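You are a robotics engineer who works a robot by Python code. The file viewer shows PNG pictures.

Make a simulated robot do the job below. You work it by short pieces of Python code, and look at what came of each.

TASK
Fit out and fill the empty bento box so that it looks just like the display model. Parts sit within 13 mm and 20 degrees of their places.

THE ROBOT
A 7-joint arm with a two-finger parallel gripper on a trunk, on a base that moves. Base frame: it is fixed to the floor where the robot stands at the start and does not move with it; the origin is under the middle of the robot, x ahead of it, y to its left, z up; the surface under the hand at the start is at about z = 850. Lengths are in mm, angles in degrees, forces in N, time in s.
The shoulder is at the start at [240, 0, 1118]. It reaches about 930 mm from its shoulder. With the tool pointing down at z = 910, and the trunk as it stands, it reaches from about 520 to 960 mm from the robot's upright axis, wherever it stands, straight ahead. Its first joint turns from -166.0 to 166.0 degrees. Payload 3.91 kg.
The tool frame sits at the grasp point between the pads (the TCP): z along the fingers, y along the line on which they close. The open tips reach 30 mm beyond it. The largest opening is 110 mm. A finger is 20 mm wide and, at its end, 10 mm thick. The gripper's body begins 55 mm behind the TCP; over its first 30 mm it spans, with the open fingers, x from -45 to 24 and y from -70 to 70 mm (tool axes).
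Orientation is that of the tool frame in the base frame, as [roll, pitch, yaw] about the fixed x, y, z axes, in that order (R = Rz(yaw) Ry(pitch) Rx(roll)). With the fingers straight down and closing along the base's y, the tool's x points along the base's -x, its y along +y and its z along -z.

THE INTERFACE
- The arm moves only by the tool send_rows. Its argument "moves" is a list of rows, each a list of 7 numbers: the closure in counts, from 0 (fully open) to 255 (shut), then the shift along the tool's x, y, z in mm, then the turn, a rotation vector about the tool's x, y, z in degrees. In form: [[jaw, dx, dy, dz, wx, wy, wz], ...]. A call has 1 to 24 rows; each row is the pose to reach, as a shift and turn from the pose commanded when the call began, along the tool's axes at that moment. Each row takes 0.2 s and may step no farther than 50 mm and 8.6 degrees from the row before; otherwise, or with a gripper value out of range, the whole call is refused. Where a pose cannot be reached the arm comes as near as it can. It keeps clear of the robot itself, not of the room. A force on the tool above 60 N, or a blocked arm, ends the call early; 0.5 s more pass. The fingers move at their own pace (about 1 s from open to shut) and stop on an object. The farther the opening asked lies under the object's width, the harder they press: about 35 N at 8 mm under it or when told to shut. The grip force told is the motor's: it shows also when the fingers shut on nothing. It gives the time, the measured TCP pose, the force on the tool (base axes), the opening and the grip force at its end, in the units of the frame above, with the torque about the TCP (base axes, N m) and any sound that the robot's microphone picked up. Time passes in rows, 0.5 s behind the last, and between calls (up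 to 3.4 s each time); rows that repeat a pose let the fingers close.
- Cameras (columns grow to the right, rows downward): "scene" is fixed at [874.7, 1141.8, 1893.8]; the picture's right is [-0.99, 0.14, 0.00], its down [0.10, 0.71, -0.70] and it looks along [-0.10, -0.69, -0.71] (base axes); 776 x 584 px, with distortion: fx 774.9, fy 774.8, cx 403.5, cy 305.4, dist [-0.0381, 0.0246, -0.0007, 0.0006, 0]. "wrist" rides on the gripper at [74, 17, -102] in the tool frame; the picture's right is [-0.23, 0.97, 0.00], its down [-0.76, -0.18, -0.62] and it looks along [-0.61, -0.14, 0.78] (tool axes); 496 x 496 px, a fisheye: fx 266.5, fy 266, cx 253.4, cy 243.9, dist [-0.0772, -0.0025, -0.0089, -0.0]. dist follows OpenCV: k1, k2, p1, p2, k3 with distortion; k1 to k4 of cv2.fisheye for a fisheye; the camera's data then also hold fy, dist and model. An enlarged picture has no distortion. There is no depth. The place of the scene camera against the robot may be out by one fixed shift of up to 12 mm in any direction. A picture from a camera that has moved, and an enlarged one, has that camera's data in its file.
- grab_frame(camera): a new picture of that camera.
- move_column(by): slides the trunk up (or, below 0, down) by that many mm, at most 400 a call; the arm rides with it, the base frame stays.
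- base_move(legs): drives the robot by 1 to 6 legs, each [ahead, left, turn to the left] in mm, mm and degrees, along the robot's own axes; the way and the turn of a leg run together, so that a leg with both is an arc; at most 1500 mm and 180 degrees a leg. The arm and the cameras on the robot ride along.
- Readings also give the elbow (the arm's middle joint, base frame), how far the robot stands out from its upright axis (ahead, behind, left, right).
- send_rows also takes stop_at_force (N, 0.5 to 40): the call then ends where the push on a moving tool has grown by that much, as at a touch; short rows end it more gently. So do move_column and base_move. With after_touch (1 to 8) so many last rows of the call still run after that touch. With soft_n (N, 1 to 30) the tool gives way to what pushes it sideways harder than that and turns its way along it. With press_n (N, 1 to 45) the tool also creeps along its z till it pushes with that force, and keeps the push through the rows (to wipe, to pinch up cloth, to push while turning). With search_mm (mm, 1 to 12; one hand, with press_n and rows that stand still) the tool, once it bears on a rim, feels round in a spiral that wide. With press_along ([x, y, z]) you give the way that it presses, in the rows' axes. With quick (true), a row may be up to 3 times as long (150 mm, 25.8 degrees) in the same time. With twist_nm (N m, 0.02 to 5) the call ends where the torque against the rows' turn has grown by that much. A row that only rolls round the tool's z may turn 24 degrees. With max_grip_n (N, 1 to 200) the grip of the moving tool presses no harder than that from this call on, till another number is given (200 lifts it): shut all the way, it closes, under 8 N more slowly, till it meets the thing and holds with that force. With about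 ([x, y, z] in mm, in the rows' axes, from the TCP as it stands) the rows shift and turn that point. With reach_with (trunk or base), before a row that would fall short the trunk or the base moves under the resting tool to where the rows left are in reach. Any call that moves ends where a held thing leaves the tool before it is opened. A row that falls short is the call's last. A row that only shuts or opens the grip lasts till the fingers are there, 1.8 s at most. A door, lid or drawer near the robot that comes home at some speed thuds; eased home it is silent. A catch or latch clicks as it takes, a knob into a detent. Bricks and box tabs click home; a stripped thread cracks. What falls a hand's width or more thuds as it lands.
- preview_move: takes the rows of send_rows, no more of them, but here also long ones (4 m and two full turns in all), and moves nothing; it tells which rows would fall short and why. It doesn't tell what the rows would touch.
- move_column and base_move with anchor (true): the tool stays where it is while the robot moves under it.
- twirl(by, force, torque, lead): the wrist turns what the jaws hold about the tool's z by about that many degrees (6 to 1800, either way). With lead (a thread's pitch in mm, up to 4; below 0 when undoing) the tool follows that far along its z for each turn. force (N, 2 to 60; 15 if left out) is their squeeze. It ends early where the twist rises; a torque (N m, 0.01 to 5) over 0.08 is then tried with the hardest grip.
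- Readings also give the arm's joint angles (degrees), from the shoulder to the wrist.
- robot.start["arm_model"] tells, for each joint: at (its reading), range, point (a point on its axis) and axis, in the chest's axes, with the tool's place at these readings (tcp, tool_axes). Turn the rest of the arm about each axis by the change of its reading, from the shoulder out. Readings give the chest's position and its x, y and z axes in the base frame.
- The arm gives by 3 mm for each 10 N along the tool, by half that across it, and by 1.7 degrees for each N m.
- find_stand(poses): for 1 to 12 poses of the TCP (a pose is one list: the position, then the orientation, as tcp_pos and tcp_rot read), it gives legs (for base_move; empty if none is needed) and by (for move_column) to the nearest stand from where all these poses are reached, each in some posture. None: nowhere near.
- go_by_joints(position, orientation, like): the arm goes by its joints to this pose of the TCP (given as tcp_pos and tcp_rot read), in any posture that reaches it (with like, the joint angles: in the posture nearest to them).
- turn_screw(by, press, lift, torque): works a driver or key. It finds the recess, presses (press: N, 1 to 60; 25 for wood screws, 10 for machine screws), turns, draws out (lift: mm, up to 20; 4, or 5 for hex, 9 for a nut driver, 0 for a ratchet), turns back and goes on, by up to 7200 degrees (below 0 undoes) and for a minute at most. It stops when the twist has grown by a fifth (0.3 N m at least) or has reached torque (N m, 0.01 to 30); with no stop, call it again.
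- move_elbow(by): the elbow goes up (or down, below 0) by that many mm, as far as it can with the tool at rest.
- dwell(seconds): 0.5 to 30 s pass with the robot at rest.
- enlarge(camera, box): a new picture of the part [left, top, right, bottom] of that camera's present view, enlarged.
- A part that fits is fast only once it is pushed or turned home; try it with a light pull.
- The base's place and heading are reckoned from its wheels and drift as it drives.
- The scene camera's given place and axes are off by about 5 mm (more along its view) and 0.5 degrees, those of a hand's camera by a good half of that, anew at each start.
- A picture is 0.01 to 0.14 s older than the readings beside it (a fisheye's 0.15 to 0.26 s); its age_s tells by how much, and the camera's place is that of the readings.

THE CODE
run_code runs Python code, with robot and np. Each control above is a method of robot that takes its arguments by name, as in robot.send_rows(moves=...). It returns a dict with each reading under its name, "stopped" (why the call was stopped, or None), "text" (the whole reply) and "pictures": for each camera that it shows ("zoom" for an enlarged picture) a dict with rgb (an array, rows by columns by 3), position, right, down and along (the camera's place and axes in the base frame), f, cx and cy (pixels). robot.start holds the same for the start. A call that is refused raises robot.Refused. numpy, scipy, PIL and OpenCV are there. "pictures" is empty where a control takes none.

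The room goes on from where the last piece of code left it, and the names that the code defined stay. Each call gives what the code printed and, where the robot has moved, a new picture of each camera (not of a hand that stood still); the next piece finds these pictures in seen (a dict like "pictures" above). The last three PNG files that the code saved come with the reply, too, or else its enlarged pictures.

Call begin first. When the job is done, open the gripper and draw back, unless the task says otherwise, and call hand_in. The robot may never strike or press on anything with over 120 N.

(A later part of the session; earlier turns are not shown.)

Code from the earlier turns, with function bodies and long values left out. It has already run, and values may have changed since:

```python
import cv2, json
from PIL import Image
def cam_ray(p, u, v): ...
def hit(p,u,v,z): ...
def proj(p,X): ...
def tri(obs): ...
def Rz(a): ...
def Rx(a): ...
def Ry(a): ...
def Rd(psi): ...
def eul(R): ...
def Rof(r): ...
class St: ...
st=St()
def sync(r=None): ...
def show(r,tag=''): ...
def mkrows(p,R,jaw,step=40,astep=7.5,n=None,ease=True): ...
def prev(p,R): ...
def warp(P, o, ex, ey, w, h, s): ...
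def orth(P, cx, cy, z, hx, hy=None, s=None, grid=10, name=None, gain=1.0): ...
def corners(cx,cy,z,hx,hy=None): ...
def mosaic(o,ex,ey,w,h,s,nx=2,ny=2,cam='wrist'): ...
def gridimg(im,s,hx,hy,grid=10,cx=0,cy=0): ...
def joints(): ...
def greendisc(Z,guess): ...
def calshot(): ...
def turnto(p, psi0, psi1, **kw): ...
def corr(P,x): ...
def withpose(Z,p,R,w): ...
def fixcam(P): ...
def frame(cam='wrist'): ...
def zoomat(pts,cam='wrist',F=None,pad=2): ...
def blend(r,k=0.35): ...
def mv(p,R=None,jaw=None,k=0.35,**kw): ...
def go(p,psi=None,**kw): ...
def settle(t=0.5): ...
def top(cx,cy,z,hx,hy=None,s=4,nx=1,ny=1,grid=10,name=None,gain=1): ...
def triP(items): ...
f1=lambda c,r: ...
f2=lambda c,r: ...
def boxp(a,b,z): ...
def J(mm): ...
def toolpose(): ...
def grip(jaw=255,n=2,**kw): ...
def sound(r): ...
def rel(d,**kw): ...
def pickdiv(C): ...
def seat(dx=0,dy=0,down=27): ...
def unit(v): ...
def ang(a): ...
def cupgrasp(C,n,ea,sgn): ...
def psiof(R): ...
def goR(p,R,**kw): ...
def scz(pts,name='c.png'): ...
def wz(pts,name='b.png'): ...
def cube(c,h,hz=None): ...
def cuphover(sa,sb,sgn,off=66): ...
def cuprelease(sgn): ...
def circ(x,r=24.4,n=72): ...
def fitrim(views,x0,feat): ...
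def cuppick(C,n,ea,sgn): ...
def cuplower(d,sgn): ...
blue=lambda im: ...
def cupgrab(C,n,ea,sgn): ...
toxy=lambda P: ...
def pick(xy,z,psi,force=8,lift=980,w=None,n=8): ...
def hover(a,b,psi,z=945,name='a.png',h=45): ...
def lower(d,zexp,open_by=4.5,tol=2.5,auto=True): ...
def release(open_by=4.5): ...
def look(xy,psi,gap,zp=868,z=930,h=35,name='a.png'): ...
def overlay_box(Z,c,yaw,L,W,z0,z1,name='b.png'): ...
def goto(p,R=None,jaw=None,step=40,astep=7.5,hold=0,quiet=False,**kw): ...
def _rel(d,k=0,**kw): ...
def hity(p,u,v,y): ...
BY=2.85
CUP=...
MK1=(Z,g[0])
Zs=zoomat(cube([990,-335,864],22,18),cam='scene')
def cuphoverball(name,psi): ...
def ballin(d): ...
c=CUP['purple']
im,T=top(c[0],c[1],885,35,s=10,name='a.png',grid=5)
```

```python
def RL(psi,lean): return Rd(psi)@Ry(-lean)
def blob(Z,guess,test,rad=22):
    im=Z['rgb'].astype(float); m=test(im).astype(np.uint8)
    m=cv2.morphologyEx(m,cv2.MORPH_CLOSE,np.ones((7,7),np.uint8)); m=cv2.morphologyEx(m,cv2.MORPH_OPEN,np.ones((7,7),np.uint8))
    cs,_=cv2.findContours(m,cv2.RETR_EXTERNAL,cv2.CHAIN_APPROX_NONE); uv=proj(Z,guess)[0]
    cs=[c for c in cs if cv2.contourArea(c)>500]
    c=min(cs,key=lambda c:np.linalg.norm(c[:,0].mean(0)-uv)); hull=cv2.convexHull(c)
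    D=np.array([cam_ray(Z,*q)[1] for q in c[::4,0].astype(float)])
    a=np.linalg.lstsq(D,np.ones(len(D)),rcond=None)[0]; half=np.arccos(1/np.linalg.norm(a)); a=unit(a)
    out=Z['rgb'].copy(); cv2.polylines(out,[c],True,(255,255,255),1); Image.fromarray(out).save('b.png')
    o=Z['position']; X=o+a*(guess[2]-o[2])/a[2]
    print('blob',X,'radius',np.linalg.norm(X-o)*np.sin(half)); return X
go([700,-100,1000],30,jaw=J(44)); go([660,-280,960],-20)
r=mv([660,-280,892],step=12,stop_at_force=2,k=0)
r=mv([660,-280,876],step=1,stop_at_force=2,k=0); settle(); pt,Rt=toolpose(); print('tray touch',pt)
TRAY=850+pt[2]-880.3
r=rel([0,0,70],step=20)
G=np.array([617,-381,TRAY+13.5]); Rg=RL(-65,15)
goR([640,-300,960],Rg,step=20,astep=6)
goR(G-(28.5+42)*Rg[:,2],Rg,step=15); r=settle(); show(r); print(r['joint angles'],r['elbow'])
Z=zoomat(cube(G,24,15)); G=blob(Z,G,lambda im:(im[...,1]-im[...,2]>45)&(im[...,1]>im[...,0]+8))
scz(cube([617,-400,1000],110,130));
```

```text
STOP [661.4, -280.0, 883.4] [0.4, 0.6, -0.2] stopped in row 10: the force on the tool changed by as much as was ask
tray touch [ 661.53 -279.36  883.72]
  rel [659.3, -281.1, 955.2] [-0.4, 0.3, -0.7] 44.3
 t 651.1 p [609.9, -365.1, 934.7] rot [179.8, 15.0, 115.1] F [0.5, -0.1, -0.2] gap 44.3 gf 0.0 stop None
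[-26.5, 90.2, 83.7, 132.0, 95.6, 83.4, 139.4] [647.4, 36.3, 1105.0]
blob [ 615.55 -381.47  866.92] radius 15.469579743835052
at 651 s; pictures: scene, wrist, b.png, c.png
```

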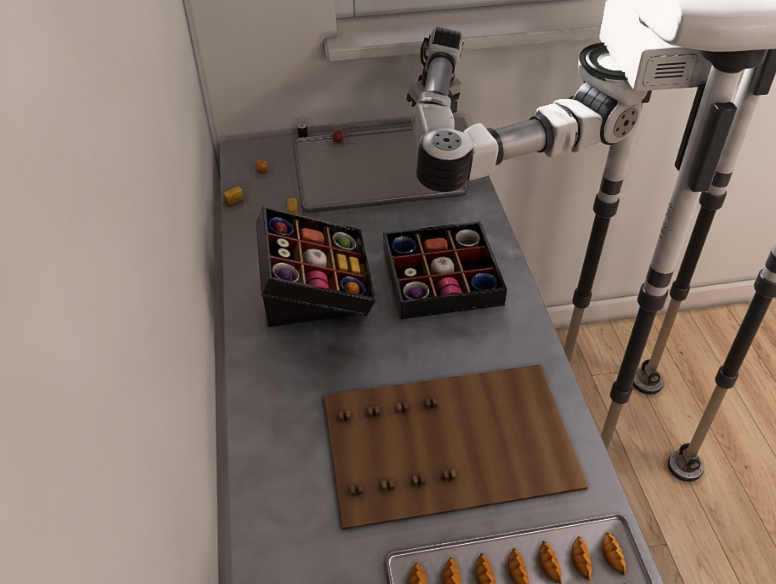

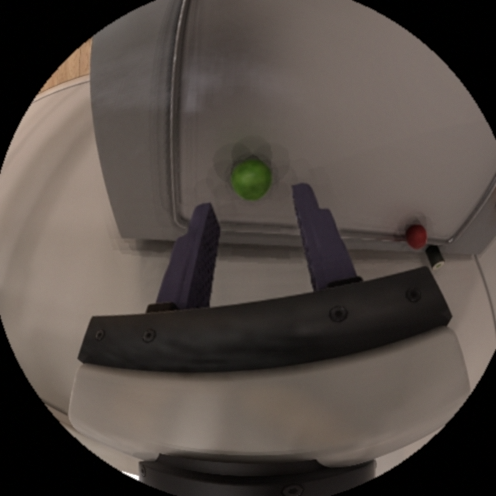

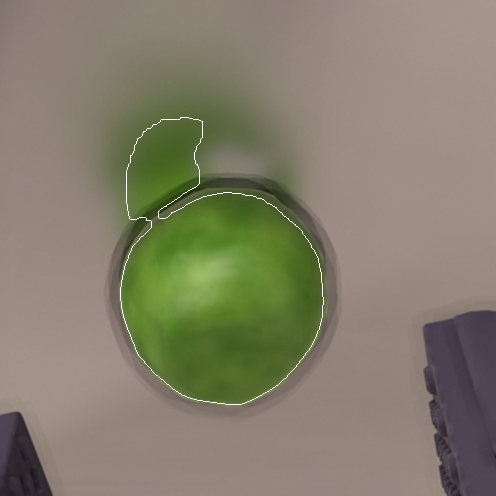

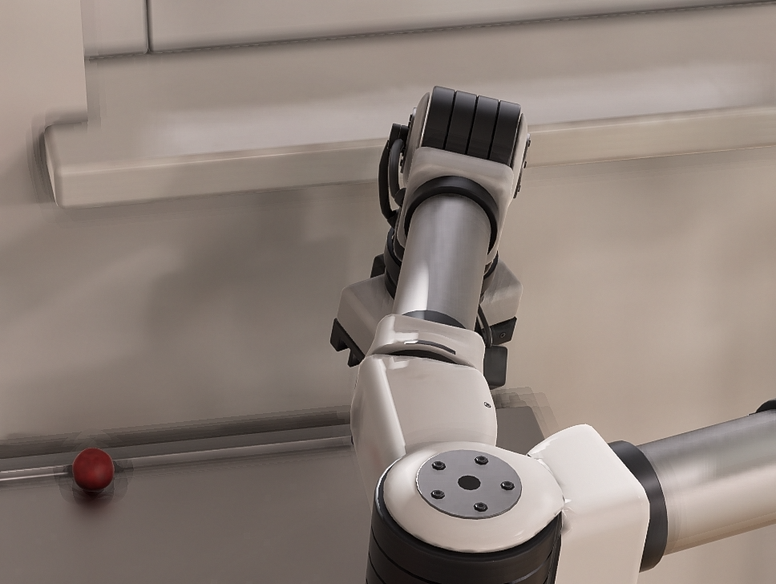

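```python
G=hit(Z,222.5,298.5,TRAY+13.5); print(G)
def pickR(C,R,zc,force=5,w=None,back=60,hoverd=30):
    pg=np.array(C,float)-zc*R[:,2]
    goR(pg-hoverd*R[:,2],R,step=10)
    r=goR(pg,R,step=4,stop_at_force=3,k=0); show(r); assert not r['stopped']
    r=grip(255,8,max_grip_n=force); g=r['finger_gap']; r=grip(255,2)
    while abs(r['finger_gap']-g)>0.4:
        g=r['finger_gap']; r=grip(255,3)
    pt,Rt=toolpose(); print('grasp',pt,pt-pg)
    if w: assert abs(r['finger_gap']-w)<4
    r=rel([0,0,6],step=2,stop_at_force=4)
    r=rel(-R[:,2]*20,step=5,stop_at_force=4)
    r=rel(-R[:,2]*back,step=15)
    return pt
pg=pickR(G,Rg,28,5,28)
goR([660,-220,1000],RL(-20,15),step=25,astep=6)
goR([660,-120,1000],RL(60,15),step=25,astep=6)
goR([630,-40,1000],RL(150,15),step=25,astep=6)
def ballhoverR(name,R,zc=28):
    c=CUP[name]; p=np.r_[c,888.]-zc*R[:,2]
    goR(p+[0,0,75],R,step=25,astep=6)
    goR(p+[0,0,30],R,step=15); r=settle(); pt,Rt=toolpose(); print('ball at',pt+zc*Rt[:,2],'cup',c,r['joint angles'],r['finger_gap'])
    im,T=top(c[0],c[1],885,45,s=8,name='a.png',grid=5); print('cam',T[0]['position'])
ballhoverR('green',RL(180+BY,15))
```

```text
[ 617.62 -385.45  866.92]
 t 654.1 p [613.0, -379.7, 895.4] rot [179.8, 15.0, 115.1] F [-0.2, -0.2, 0.3] gap 44.3 gf 0.0 stop None
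grip t 657.6 p [613.3, -379.7, 895.3] rot [-179.9, 14.8, 115.1] F [0.1, 0.3, 1.0] gap 28.3 gf 3.8 stop None
grip t 658.1 p [613.3, -379.7, 895.3] rot [-179.9, 14.8, 115.1] F [0.1, -0.7, 0.6] gap 28.3 gf 4.0 stop None
grasp [ 614.59 -379.84  894.75] [ 0.04 -0.96  0.78]
  rel [615.2, -379.4, 899.4] [-0.8, -0.2, 0.7] 28.3
  rel [612.0, -373.8, 919.8] [0.1, -0.2, -0.9] 28.3
  rel [606.4, -359.2, 975.9] [-0.6, 0.2, -0.7] 28.3
ball at [586.23  -0.58 919.  ] cup [586.8  -0.5] [-83.2, 105.9, 87.8, 132.6, 65.0, 90.5, -50.5] 28.3
cam [ 693.15  -11.26 1025.25]
at 674 s; pictures: scene, wrist, a.png
```

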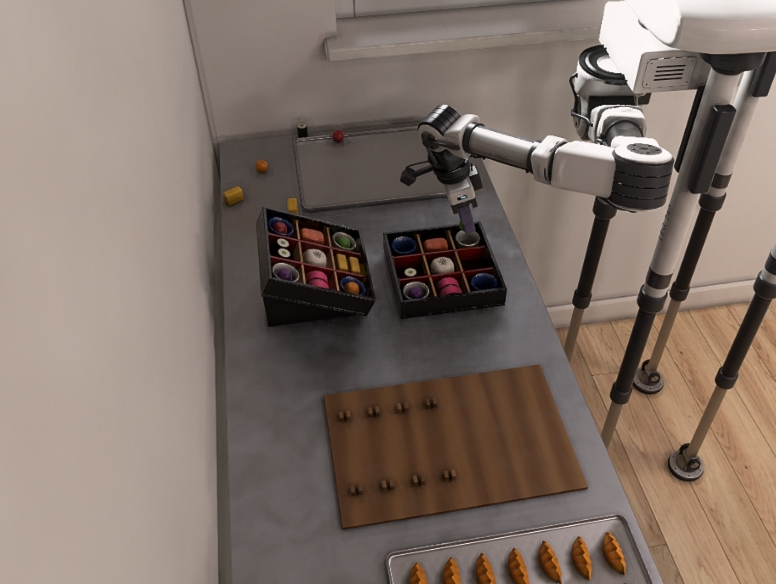

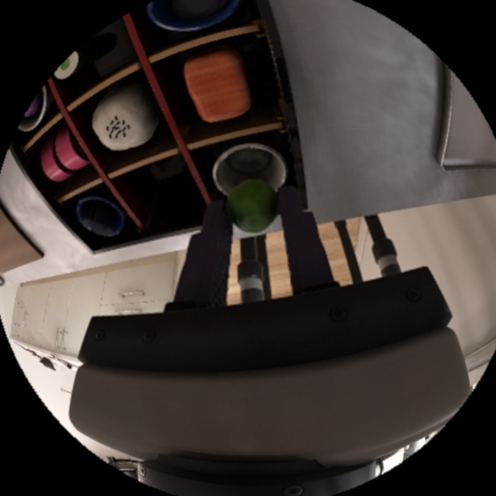

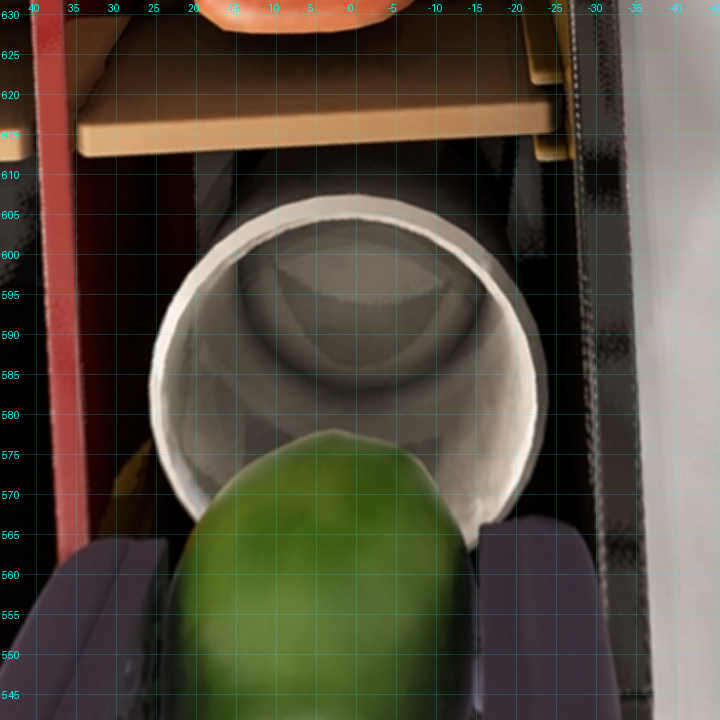

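```python
def ballinR(d,zc=28):
    r=rel([d[0],d[1],0],step=2)
    zb=(st.p+zc*st.R[:,2])[2]
    r=rel([0,0,897-zb],step=4,stop_at_force=2.5); assert not r['stopped']
    r=rel([0,0,-15],step=1.0,stop_at_force=2); settle(); pt,Rt=toolpose(); b=pt+zc*Rt[:,2]; print('touch, ball at',b)
    assert b[2]<893
    r=rel([0,0,1.5],step=1,hold=1)
    r=grip(J(st.last['finger_gap']+5),4); sound(r)
    r=rel([0,0,25],step=8); r=rel([0,0,45],step=25)
ballinR([-3.5,1.3])
go([630,40,1000],90,jaw=J(70),max_grip_n=200); settle(); settle()
c=CUP['green']; im,T=top(c[0],c[1],885,35,s=10,name='a.png',grid=5); print(T[0]['position'])
```

```text
rel [590.5, 1.4, 944.9] [0.4, -0.3, 0.1] 28.3
  rel [590.7, -0.5, 923.5] [0.1, 0.1, -0.4] 28.3
STOP [591.0, 1.0, 915.9] [-0.6, 0.3, -0.3] stopped in row 12: the force on the tool changed by as much as was ask
touch, ball at [583.58   0.42 888.78]
  rel [589.4, 0.8, 917.4] [0.7, -0.5, -0.1] 28.3
grip t 681.3 p [589.4, 0.8, 917.4] rot [-179.9, 15.1, 2.9] F [0.6, -0.3, -0.6] gap 33.0 gf 0.1 stop None
  >> mean force: [0.09, -0.09, -0.09]
  rel [590.3, 0.4, 942.5] [0.3, -0.3, 0.1] 33.0
  rel [589.9, 0.9, 986.8] [-0.5, 0.0, -0.1] 33.0
[ 613.59  -34.29 1101.15]
at 687 s; pictures: scene, wrist, a.png
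```

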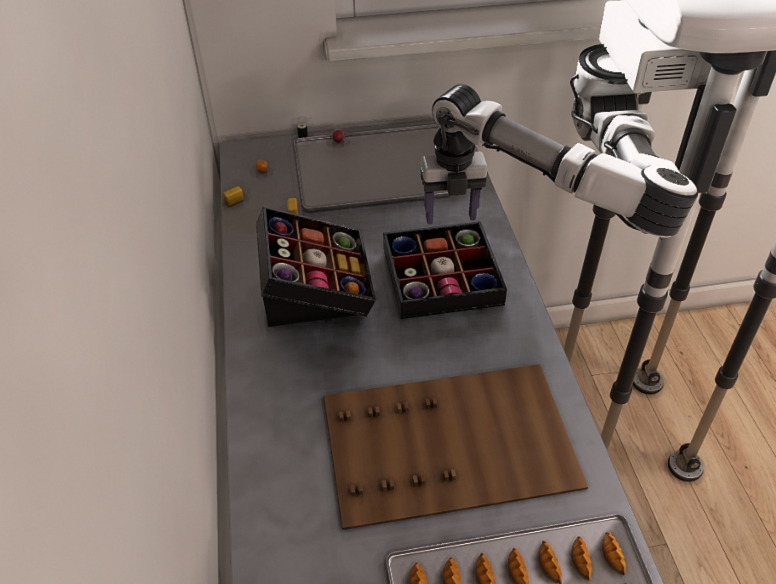

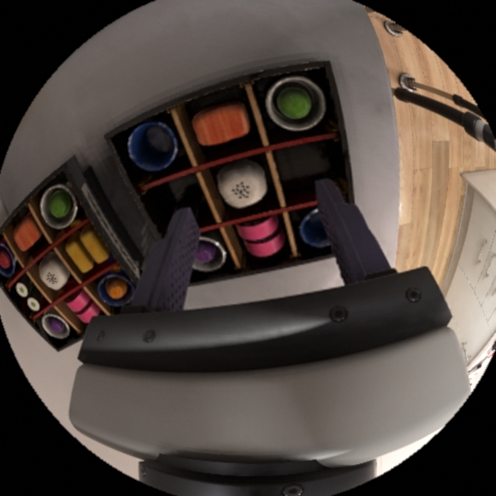

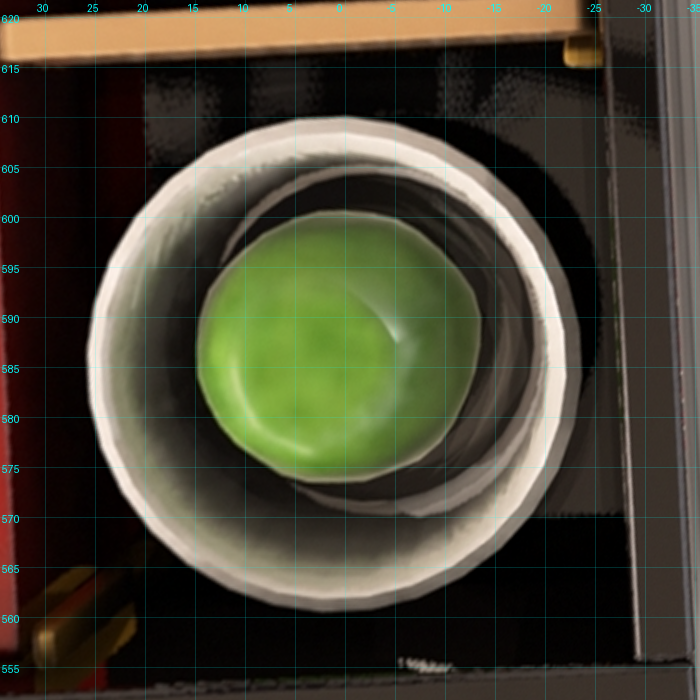

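```python
go([720,-150,1010],20,jaw=J(44))
O=np.array([998,-329,863.5]); Rg=RL(-10,14)
goR([900,-280,1000],Rg,step=30,astep=6)
goR(O-(28+42)*Rg[:,2],Rg,step=15); r=settle(); show(r); print(r['joint angles'],r['elbow'])
Z=zoomat(cube(O,24,15)); O2=blob(Z,O,lambda im:(im[...,0]-im[...,2]>85)&(im[...,2]<0.4*im[...,0]))
```

```text
t 694.3 p [981.3, -324.6, 930.6] rot [-179.7, 13.9, 169.9] F [0.4, -0.3, -0.7] gap 44.6 gf 0.0 stop None
[-9.7, 92.9, 88.8, 59.2, 96.7, 81.5, 140.3] [670.2, -63.0, 1113.1]
blob [ 998.37 -328.67  863.5 ] radius 14.04220785587588
at 694 s; pictures: scene, wrist, b.png
```

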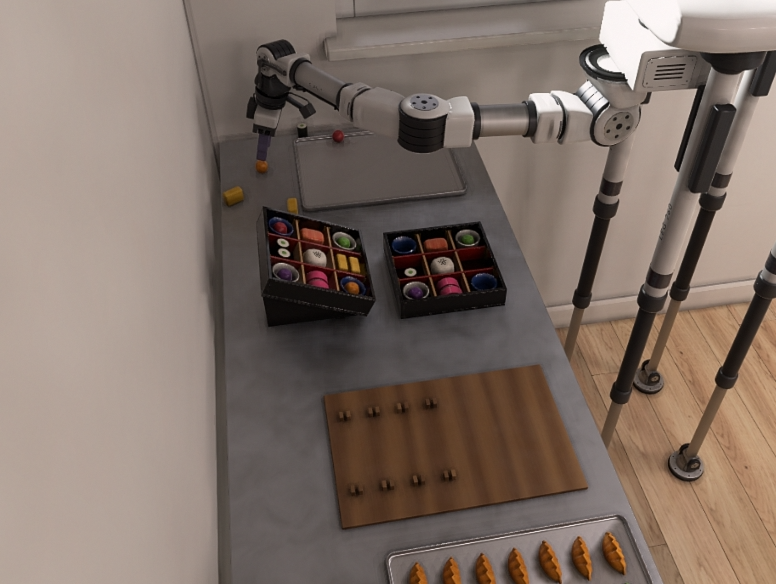

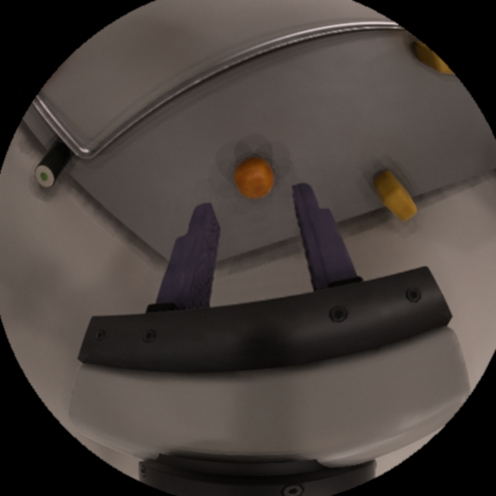

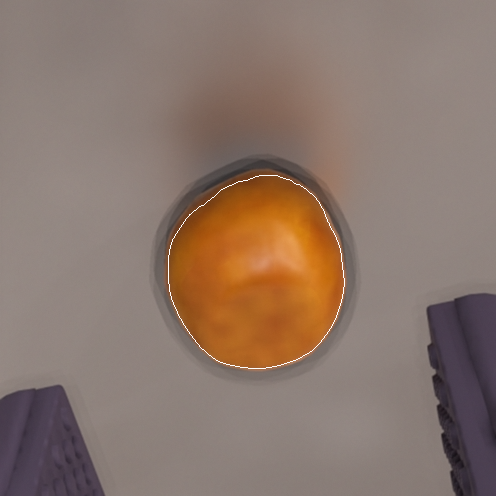

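```python
pg=pickR([997.0,-328.4,863.5],Rg,28,5,28)
goR([850,-260,1000],RL(10,14),step=30,astep=6)
goR([700,-160,1000],RL(80,14),step=30,astep=6)
goR([640,-20,1000],RL(160,14),step=30,astep=6)
ballhoverR('orange',RL(180+BY,14))
```

```text
t 697.0 p [990.1, -327.3, 891.4] rot [179.7, 14.0, 170.3] F [1.1, -0.1, -0.5] gap 44.6 gf 0.1 stop None
grip t 701.2 p [990.1, -326.9, 891.1] rot [-179.9, 14.0, 170.1] F [-1.0, 0.1, -0.2] gap 26.4 gf 5.3 stop None
grip t 701.7 p [990.2, -326.9, 891.1] rot [-179.9, 14.0, 170.1] F [-0.7, 0.0, -0.3] gap 26.4 gf 5.6 stop None
grasp [ 991.18 -326.88  890.62] [ 0.85  0.35 -0.05]
  rel [992.2, -328.8, 896.0] [0.3, 0.0, -0.6] 26.4
  rel [985.8, -326.8, 917.3] [-0.5, -0.4, 0.5] 26.4
  rel [970.4, -323.8, 974.9] [0.0, 0.1, 0.4] 26.4
ball at [579.58 129.12 916.96] cup [579.  129.8] [-97.4, 107.1, 90.4, 124.1, 69.4, 92.7, -27.4] 26.4
cam [ 684.61  118.18 1025.06]
at 717 s; pictures: scene, wrist, a.png
```

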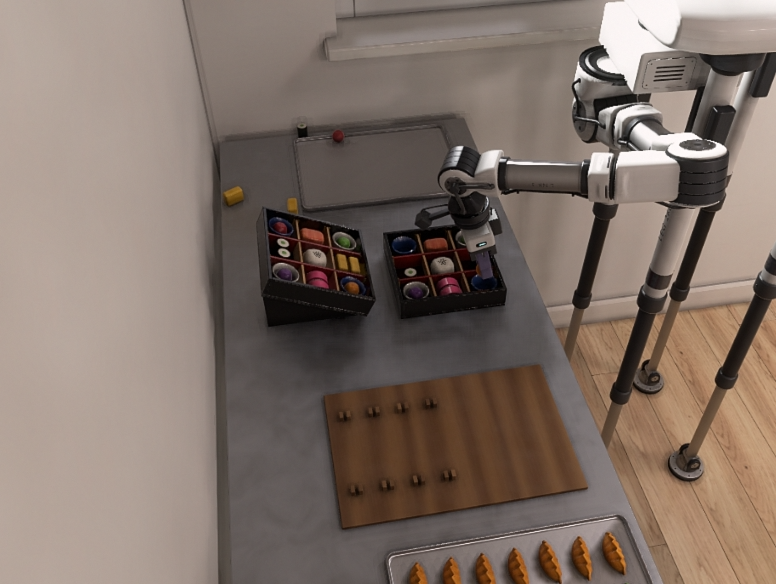

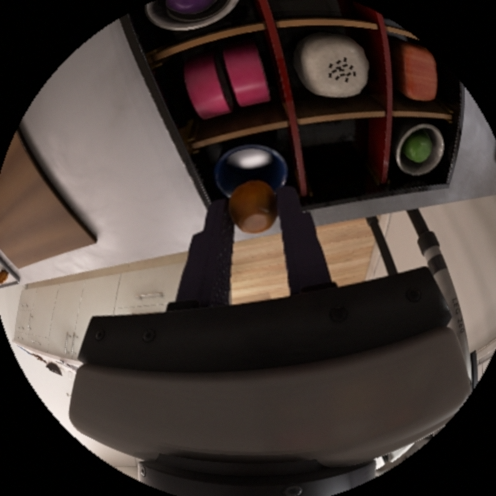

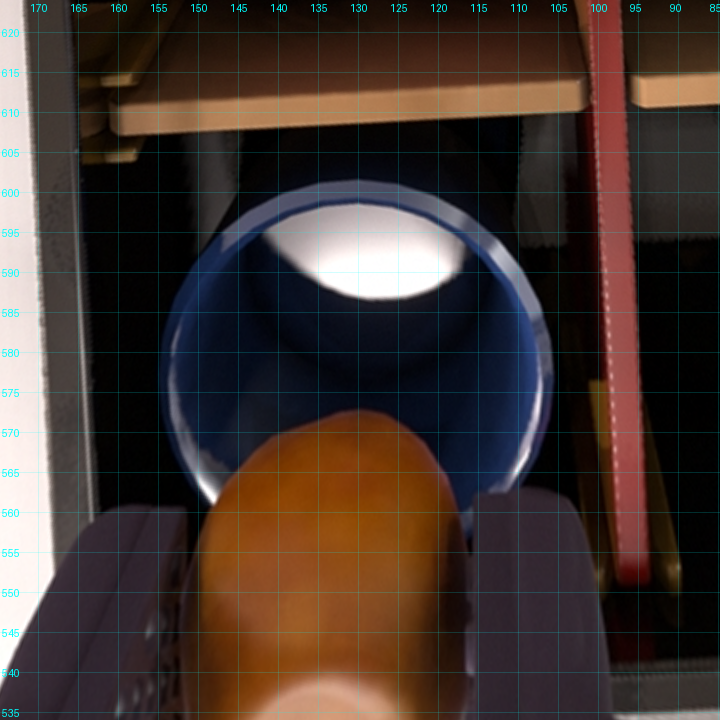

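```python
ballinR([-2.2,1.2])
go([620,160,1000],100,jaw=J(70),max_grip_n=200); settle(); settle()
c=CUP['orange']; im,T=top(c[0],c[1],885,35,s=10,name='a.png',grid=5); print(T[0]['position'])
```

```text
rel [584.0, 132.4, 945.5] [0.3, 0.0, -0.4] 26.4
  rel [583.4, 130.4, 924.8] [-0.6, 0.2, -0.5] 26.4
STOP [584.4, 132.8, 915.9] [0.4, 0.2, 1.3] stopped in row 12: the force on the tool changed by as much as was ask
touch, ball at [577.71 132.26 888.33]
  rel [583.2, 131.9, 916.3] [-0.6, 0.0, 0.0] 26.4
grip t 724.4 p [583.2, 131.8, 916.3] rot [-180.0, 14.1, 2.8] F [0.6, -0.4, 0.9] gap 31.5 gf 0.0 stop None
  >> mean force: [-0.09, -0.07, -0.11]
  rel [583.0, 132.4, 942.5] [0.3, -0.3, 0.2] 31.5
  rel [582.8, 131.6, 986.8] [0.4, -1.2, 0.0] 31.5
[ 618.26   83.02 1101.31]
at 730 s; pictures: scene, wrist, a.png
```

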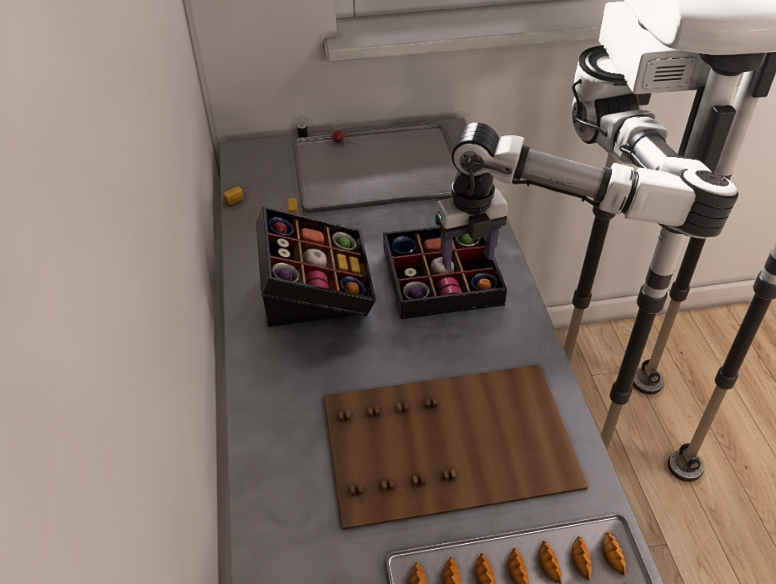

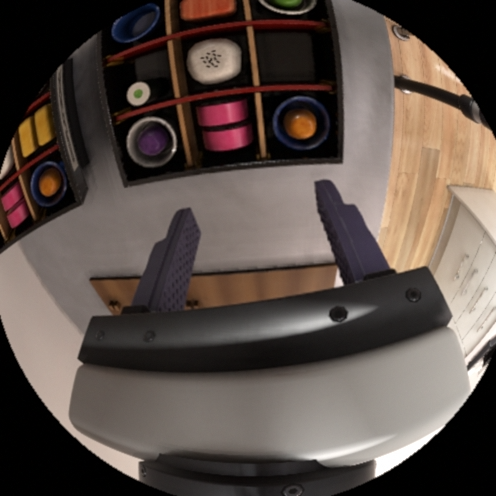

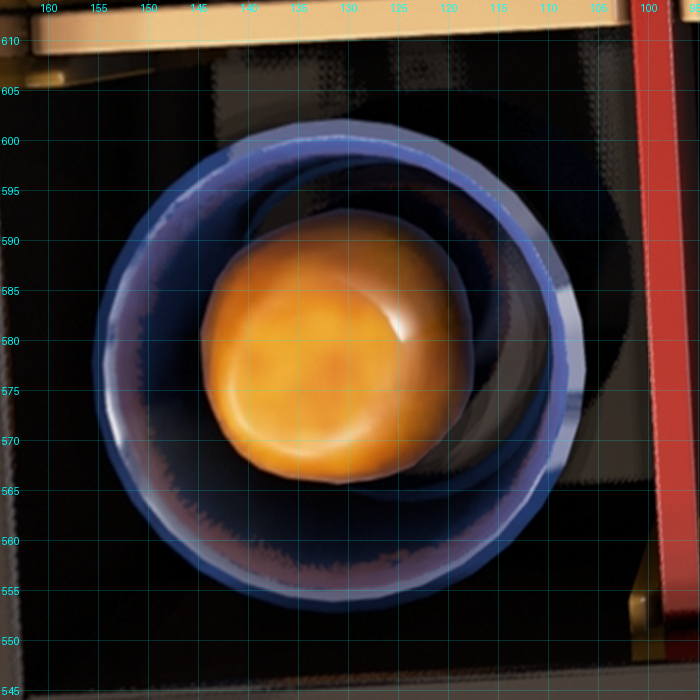

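```python
go([700,-150,1010],180,jaw=J(44))
go([770,-260,1000],265); print(st.last['joint angles'])
RD=np.array([815.6,-423.5,TRAY+13.5]); Rg=RL(268,28)
p1=RD-(28+110)*Rg[:,2]; p2=RD-(28+42)*Rg[:,2]; print(p1,p2)
prev(p1,Rg)
goR(p1,Rg,step=20,astep=5); print(st.last['joint angles'],st.last['elbow'])
prev(RD-28*Rg[:,2],Rg)
goR(p2,Rg,step=10,stop_at_force=6); r=settle(); show(r); print(r['joint angles'],r['elbow'])
Z=zoomat(cube(RD,24,15)); RD2=blob(Z,RD,lambda im:(im[...,0]-im[...,1]>60)&(im[...,1]<0.5*im[...,0]))
scz(cube([830,-400,980],110,130));
```

```text
[-33.5, 110.5, 89.0, 103.2, 69.8, 86.4, -154.0]
[ 817.86 -358.75  988.77] [ 816.75 -390.66  928.73]
every row is in reach
[-28.7, 97.2, 84.9, 93.5, 69.6, 69.7, -151.2] [639.9, 48.4, 1136.1]
every row is in reach
 t 741.1 p [817.2, -391.2, 928.3] rot [179.8, 28.0, 87.8] F [-0.1, 0.0, -0.5] gap 43.6 gf 0.1 stop None
[-24.5, 93.5, 90.4, 92.5, 74.3, 64.1, -152.8] [648.2, 24.2, 1109.3]
blob [ 814.02 -423.77  866.92] radius 14.015321739264127
at 741 s; pictures: scene, wrist, b.png, c.png
```

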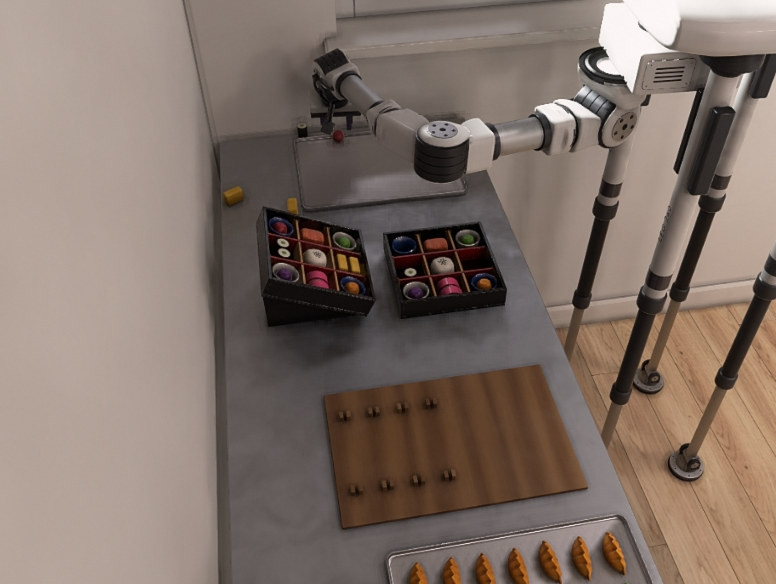

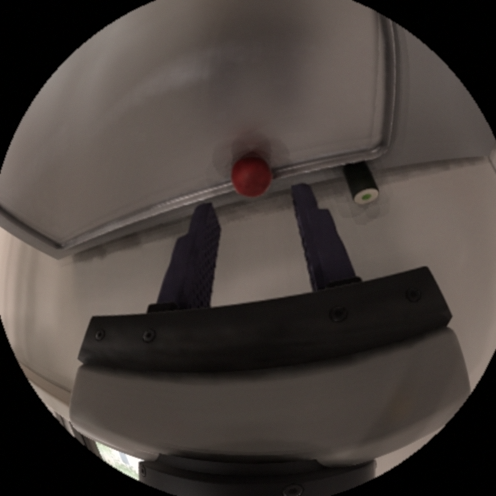

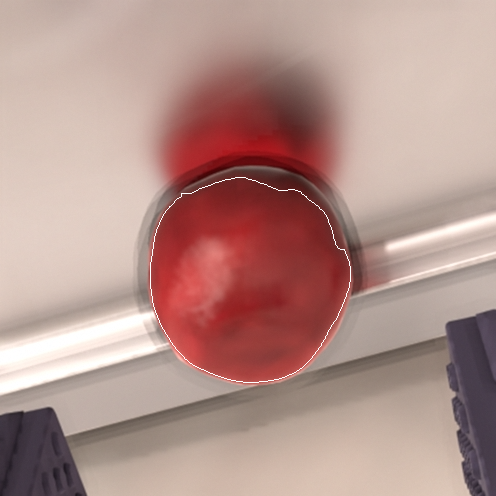

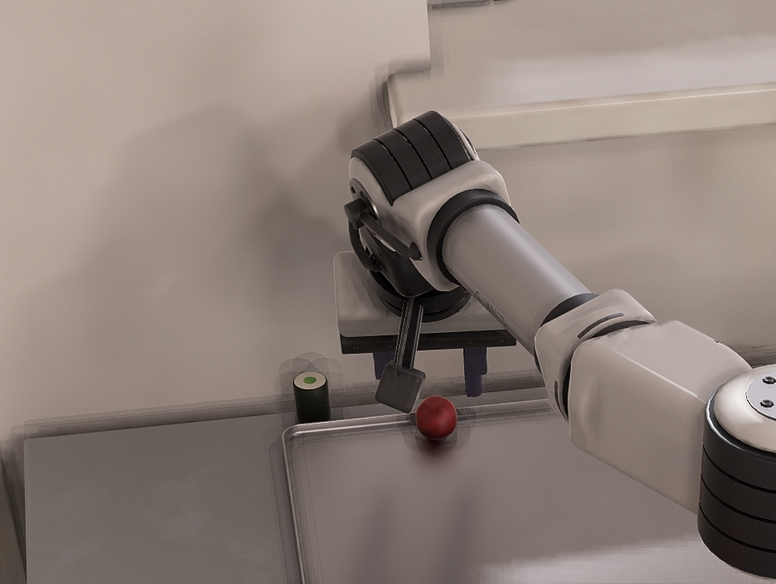

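```python
RD=hit(Z,250.5,274,TRAY+13.5); print(RD)
Zm=zoomat(cube([899,-457,880],22,15)); g=greendisc(Zm,[899,-457,884]); print('maki',hit(Zm,*g[0],884), tri([(MK1[0],)+tuple(MK1[1]),(Zm,)+tuple(g[0])]))
pg=pickR(RD+[0.3,1.5,0],Rg,27.5,5,28)
goR([780,-260,1000],RL(240,28),step=25,astep=6)
goR([700,-170,1010],RL(160,28),step=25,astep=6)
goR([690,-80,1000],RL(90+BY,28),step=25,astep=6)
ballhoverR('red',RL(90+BY,28),27.5)
```

```text
[ 814.86 -422.5   866.92]
maki [ 897.65 -454.32  884.  ] (array([ 899.67, -459.99,  880.79]), [0.1, 0.1])
 t 743.9 p [814.5, -409.1, 891.5] rot [179.8, 28.0, 87.8] F [-0.6, -0.2, 0.0] gap 43.6 gf 0.1 stop None
grip t 747.1 p [815.3, -408.4, 891.3] rot [-179.8, 28.0, 88.0] F [0.4, 0.9, -0.4] gap 25.2 gf 3.7 stop None
grip t 747.6 p [815.3, -408.4, 891.3] rot [-179.8, 28.0, 88.0] F [-0.2, 0.1, 0.5] gap 25.2 gf 4.2 stop None
grasp [ 815.41 -407.64  891.31] [-0.2   0.46  0.11]
  rel [814.9, -408.4, 896.4] [0.6, -0.9, 0.2] 25.2
  rel [815.6, -399.5, 913.7] [-0.6, 0.3, -0.3] 25.2
  rel [815.3, -369.3, 969.1] [0.0, 0.3, 0.2] 25.2
ball at [717.99   6.19 918.91] cup [715.8   5.3] [-59.2, 106.2, 93.8, 121.4, 90.5, 103.5, 27.1] 25.2
cam [ 708.42 -121.51  998.33]
at 761 s; pictures: scene, wrist, a.png
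```

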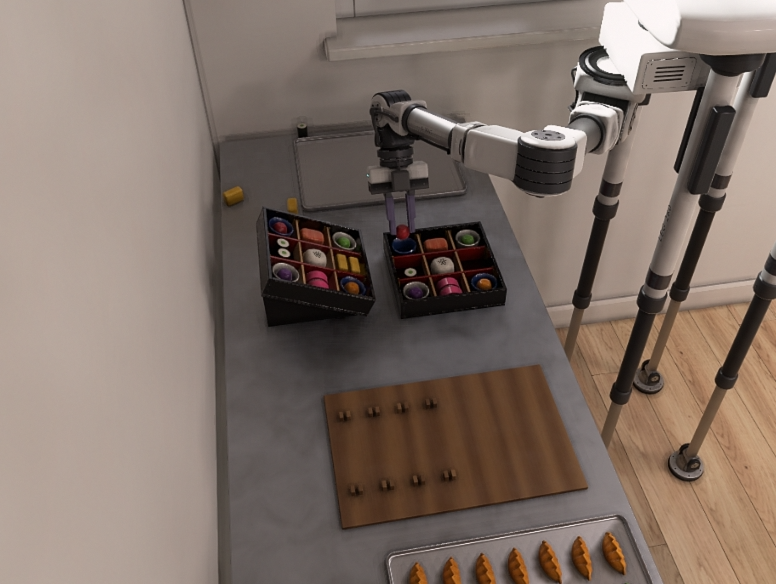

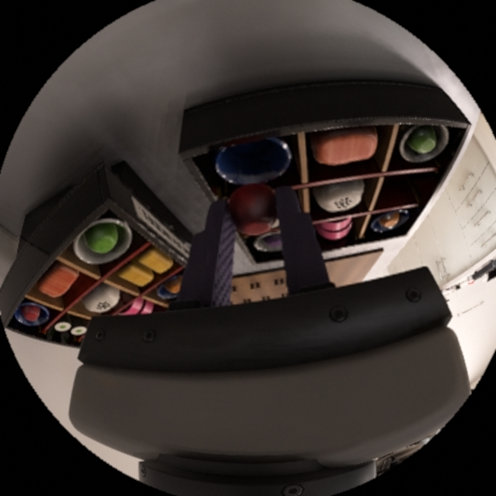

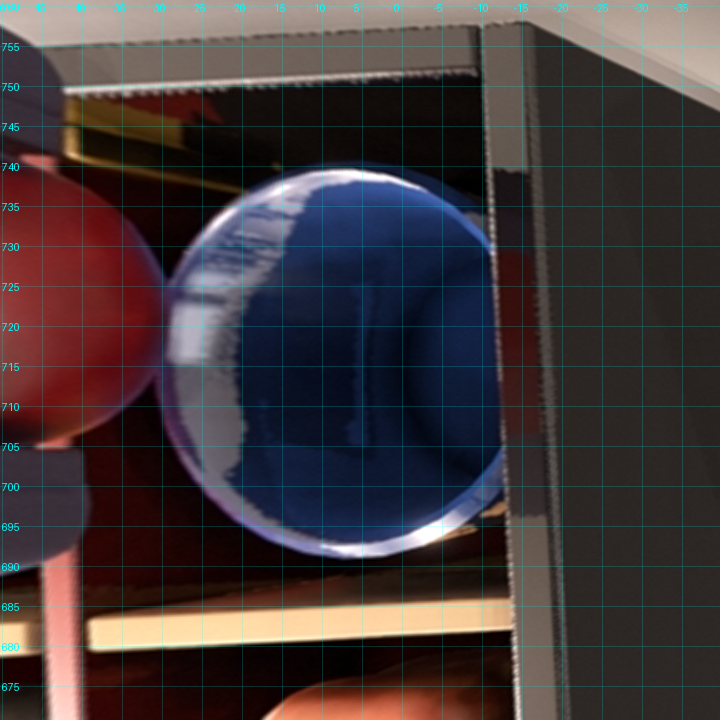

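```python
def ballinR(d,zc=28):
    r=rel([d[0],d[1],0],step=2)
    zb=(st.p+zc*st.R[:,2])[2]
    r=rel([0,0,899-zb],step=4,stop_at_force=2.5); assert not r['stopped']
    r=rel([0,0,-17],step=1.0,stop_at_force=2); settle(); pt,Rt=toolpose(); b=pt+zc*Rt[:,2]; print('touch, ball at',b)
    assert b[2]<894
    r=rel([0,0,1.5],step=1,hold=1)
    r=grip(J(32),4); sound(r)
    r=rel([0,0,25],step=8); r=rel([0,0,45],step=25)
ballinR([-2.2,-0.3],27.5)
go([725,50,1005],90,jaw=J(70),max_grip_n=200); settle(); settle()
c=CUP['red']; im,T=top(c[0],c[1],885,35,s=10,name='a.png',grid=5); print(T[0]['position'])
```

```text
rel [714.8, -8.0, 943.5] [0.4, -0.6, 0.2] 25.2
  rel [713.3, -8.3, 924.5] [-1.1, -0.5, -0.9] 25.2
STOP [714.4, -8.4, 915.1] [1.1, -0.6, 0.7] stopped in row 11: the force on the tool changed by as much as was ask
touch, ball at [713.45   5.05 891.16]
  rel [715.1, -7.4, 916.5] [-0.2, -0.3, -0.1] 25.2
grip t 768.8 p [715.1, -7.3, 916.5] rot [-179.9, 27.9, -87.1] F [0.4, 0.0, -0.2] gap 32.1 gf 0.1 stop None
  >> mean force: [-0.06, 0.11, 0.01]
  rel [714.6, -6.3, 941.8] [-0.4, 0.0, 0.2] 32.1
  rel [714.7, -7.3, 986.1] [0.2, 0.1, 0.3] 32.1
[ 709.29  -25.42 1108.27]
at 773 s; pictures: scene, wrist, a.png
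```

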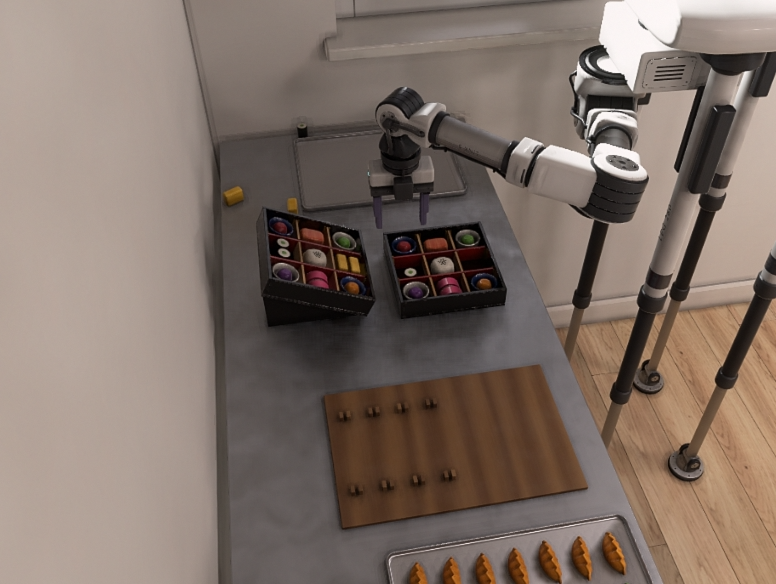

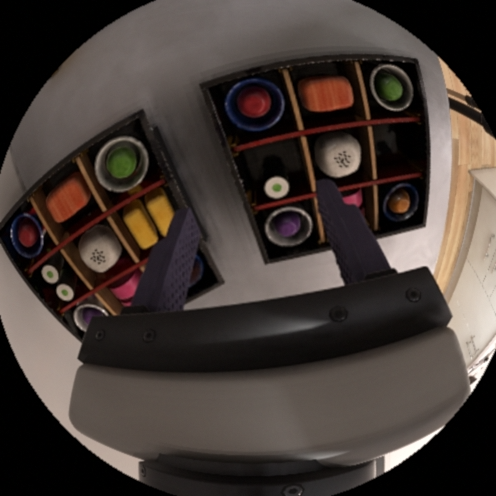

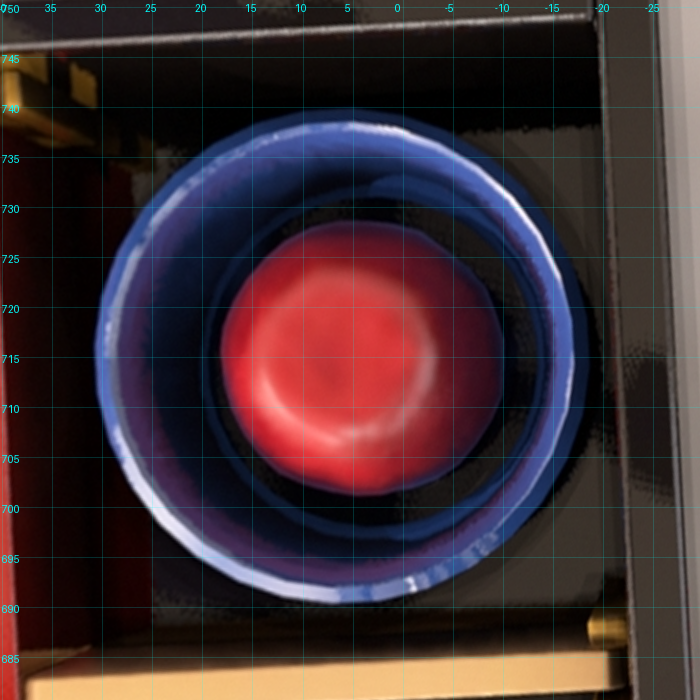

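```python
go([720,-150,1010],180,jaw=J(38))
go([800,-260,1000],268)
MK=np.array([898.5,-456,872]); Rg=RL(272.85,28)
p1=MK-(22+110)*Rg[:,2]; p2=MK-(22+42)*Rg[:,2]
goR(p1,Rg,step=20,astep=5); print(st.last['joint angles'],st.last['elbow'])
prev(MK-22*Rg[:,2],Rg)
goR(p2,Rg,step=10,stop_at_force=6); r=settle(); show(r); print(r['joint angles'],r['elbow'])
Z=zoomat(cube([898,-456,870],22,22)); g=greendisc(Z,[899,-457,884]); print(hit(Z,*g[0],884),hit(Z,*g[0],883)); Image.fromarray(Z['rgb']).save('b.png')
scz(cube([890,-420,940],90,100));
```

```text
[-17.2, 98.3, 89.3, 73.2, 67.3, 69.2, -146.3] [660.4, -20.7, 1142.7]
every row is in reach
 t 785.1 p [896.7, -425.4, 927.1] rot [179.7, 28.0, 92.6] F [0.3, 0.3, -0.4] gap 38.3 gf 0.1 stop None
[-12.9, 94.0, 93.0, 70.5, 70.3, 64.4, -146.2] [668.0, -47.9, 1117.6]
[ 896.88 -454.53  884.  ] [ 896.77 -455.98  883.  ]
at 785 s; pictures: scene, wrist, b.png, c.png
```

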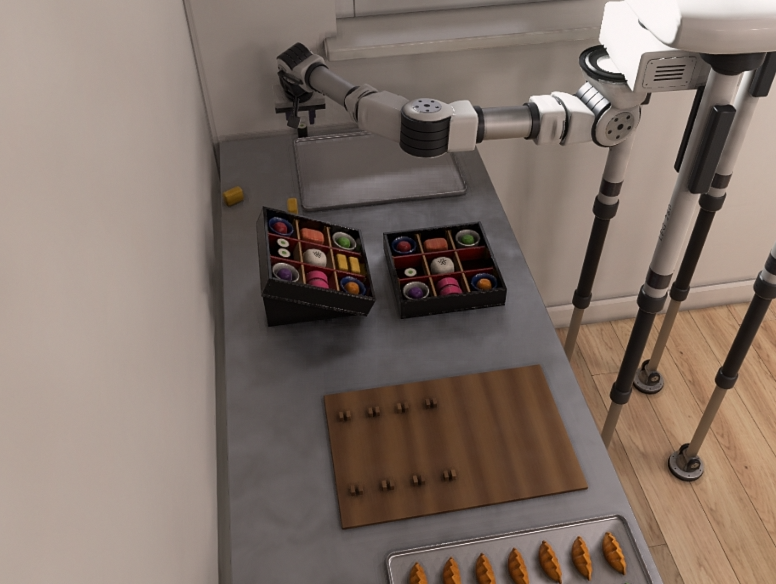

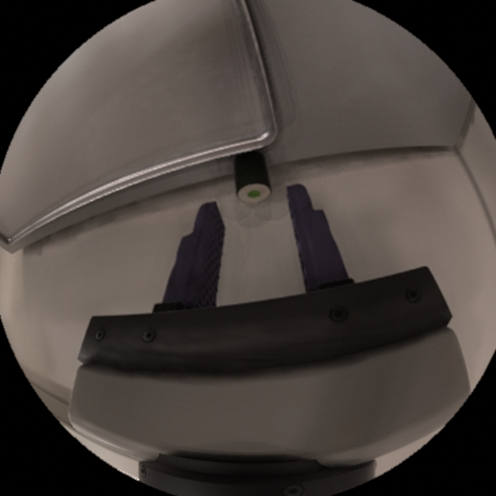

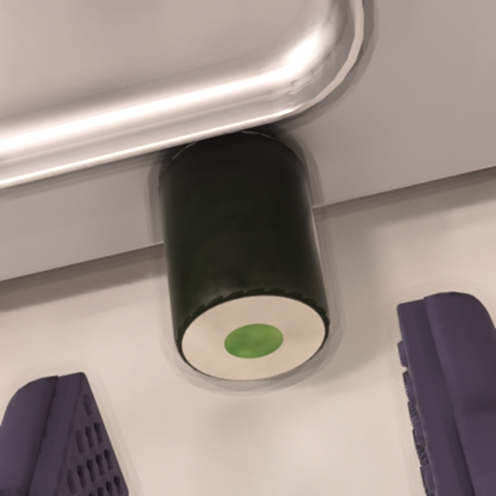

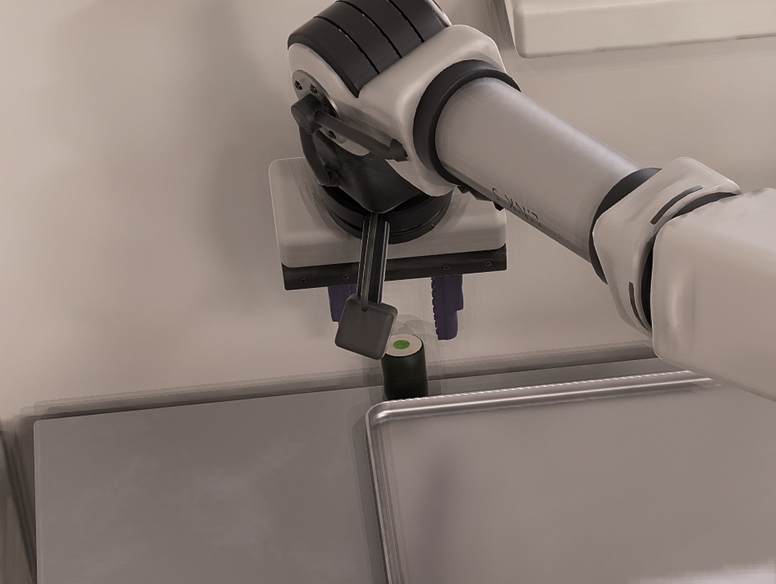

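```python
def pickR(C,R,zc,force=5,w=None,back=60,hoverd=30,up=6):
    pg=np.array(C,float)-zc*R[:,2]
    goR(pg-hoverd*R[:,2],R,step=10)
    r=goR(pg,R,step=4,stop_at_force=3,k=0); show(r); assert not r['stopped']
    r=grip(255,8,max_grip_n=force); g=r['finger_gap']; r=grip(255,2)
    while abs(r['finger_gap']-g)>0.4:
        g=r['finger_gap']; r=grip(255,3)
    pt,Rt=toolpose(); print('grasp',pt,pt-pg)
    if w: assert abs(r['finger_gap']-w)<4
    r=rel([0,0,up],step=2,stop_at_force=4); assert not r['stopped']
    r=rel(-R[:,2]*20,step=5,stop_at_force=4); assert not r['stopped']
    r=rel(-R[:,2]*back,step=15)
    return pt
pg=pickR([897.1,-455,872],Rg,22,7,23,up=15)
wz(cube(st.p+22*Rg[:,2],25,25))
goR([800,-280,990],RL(240,28),step=25,astep=6)
goR([720,-200,1000],RL(160,28),step=25,astep=6)
Rp=RL(90+BY,28); pp=np.array([700,-110,872])-22*Rp[:,2]
goR(pp+[0,0,70],Rp,step=25,astep=6)
goR(pp+[0,0,12],Rp,step=12)
r=goR(pp+[0,0,-5],Rp,step=1.2,stop_at_force=2,k=0); settle(); pt,Rt=toolpose(); print(pt,pg[2])
scz(cube([700,-110,875],35,30));
```

```text
t 787.9 p [896.6, -444.1, 891.9] rot [-180.0, 28.1, 93.0] F [-0.4, 0.1, -0.6] gap 38.3 gf 0.1 stop None
grip t 791.1 p [896.8, -443.6, 892.3] rot [179.9, 28.1, 93.0] F [0.0, 0.6, -0.4] gap 23.3 gf 7.7 stop None
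grip t 791.6 p [896.8, -443.6, 892.3] rot [179.9, 28.1, 93.0] F [0.4, -0.1, 0.1] gap 23.3 gf 7.0 stop None
grasp [ 896.88 -443.69  892.54] [0.29 0.99 1.12]
  rel [896.4, -443.9, 905.6] [-0.1, 0.1, 0.0] 23.3
  rel [895.7, -435.8, 923.8] [0.7, 0.3, -1.0] 23.3
  rel [894.8, -410.2, 976.3] [0.2, 0.1, 0.1] 23.3
STOP [700.9, -120.0, 891.8] [0.8, -0.3, 0.2] stopped in row 13: the force on the tool changed by as much as was ask
[ 700.79 -120.02  891.69] 892.5447329166566
at 809 s; pictures: scene, wrist, b.png, c.png
```

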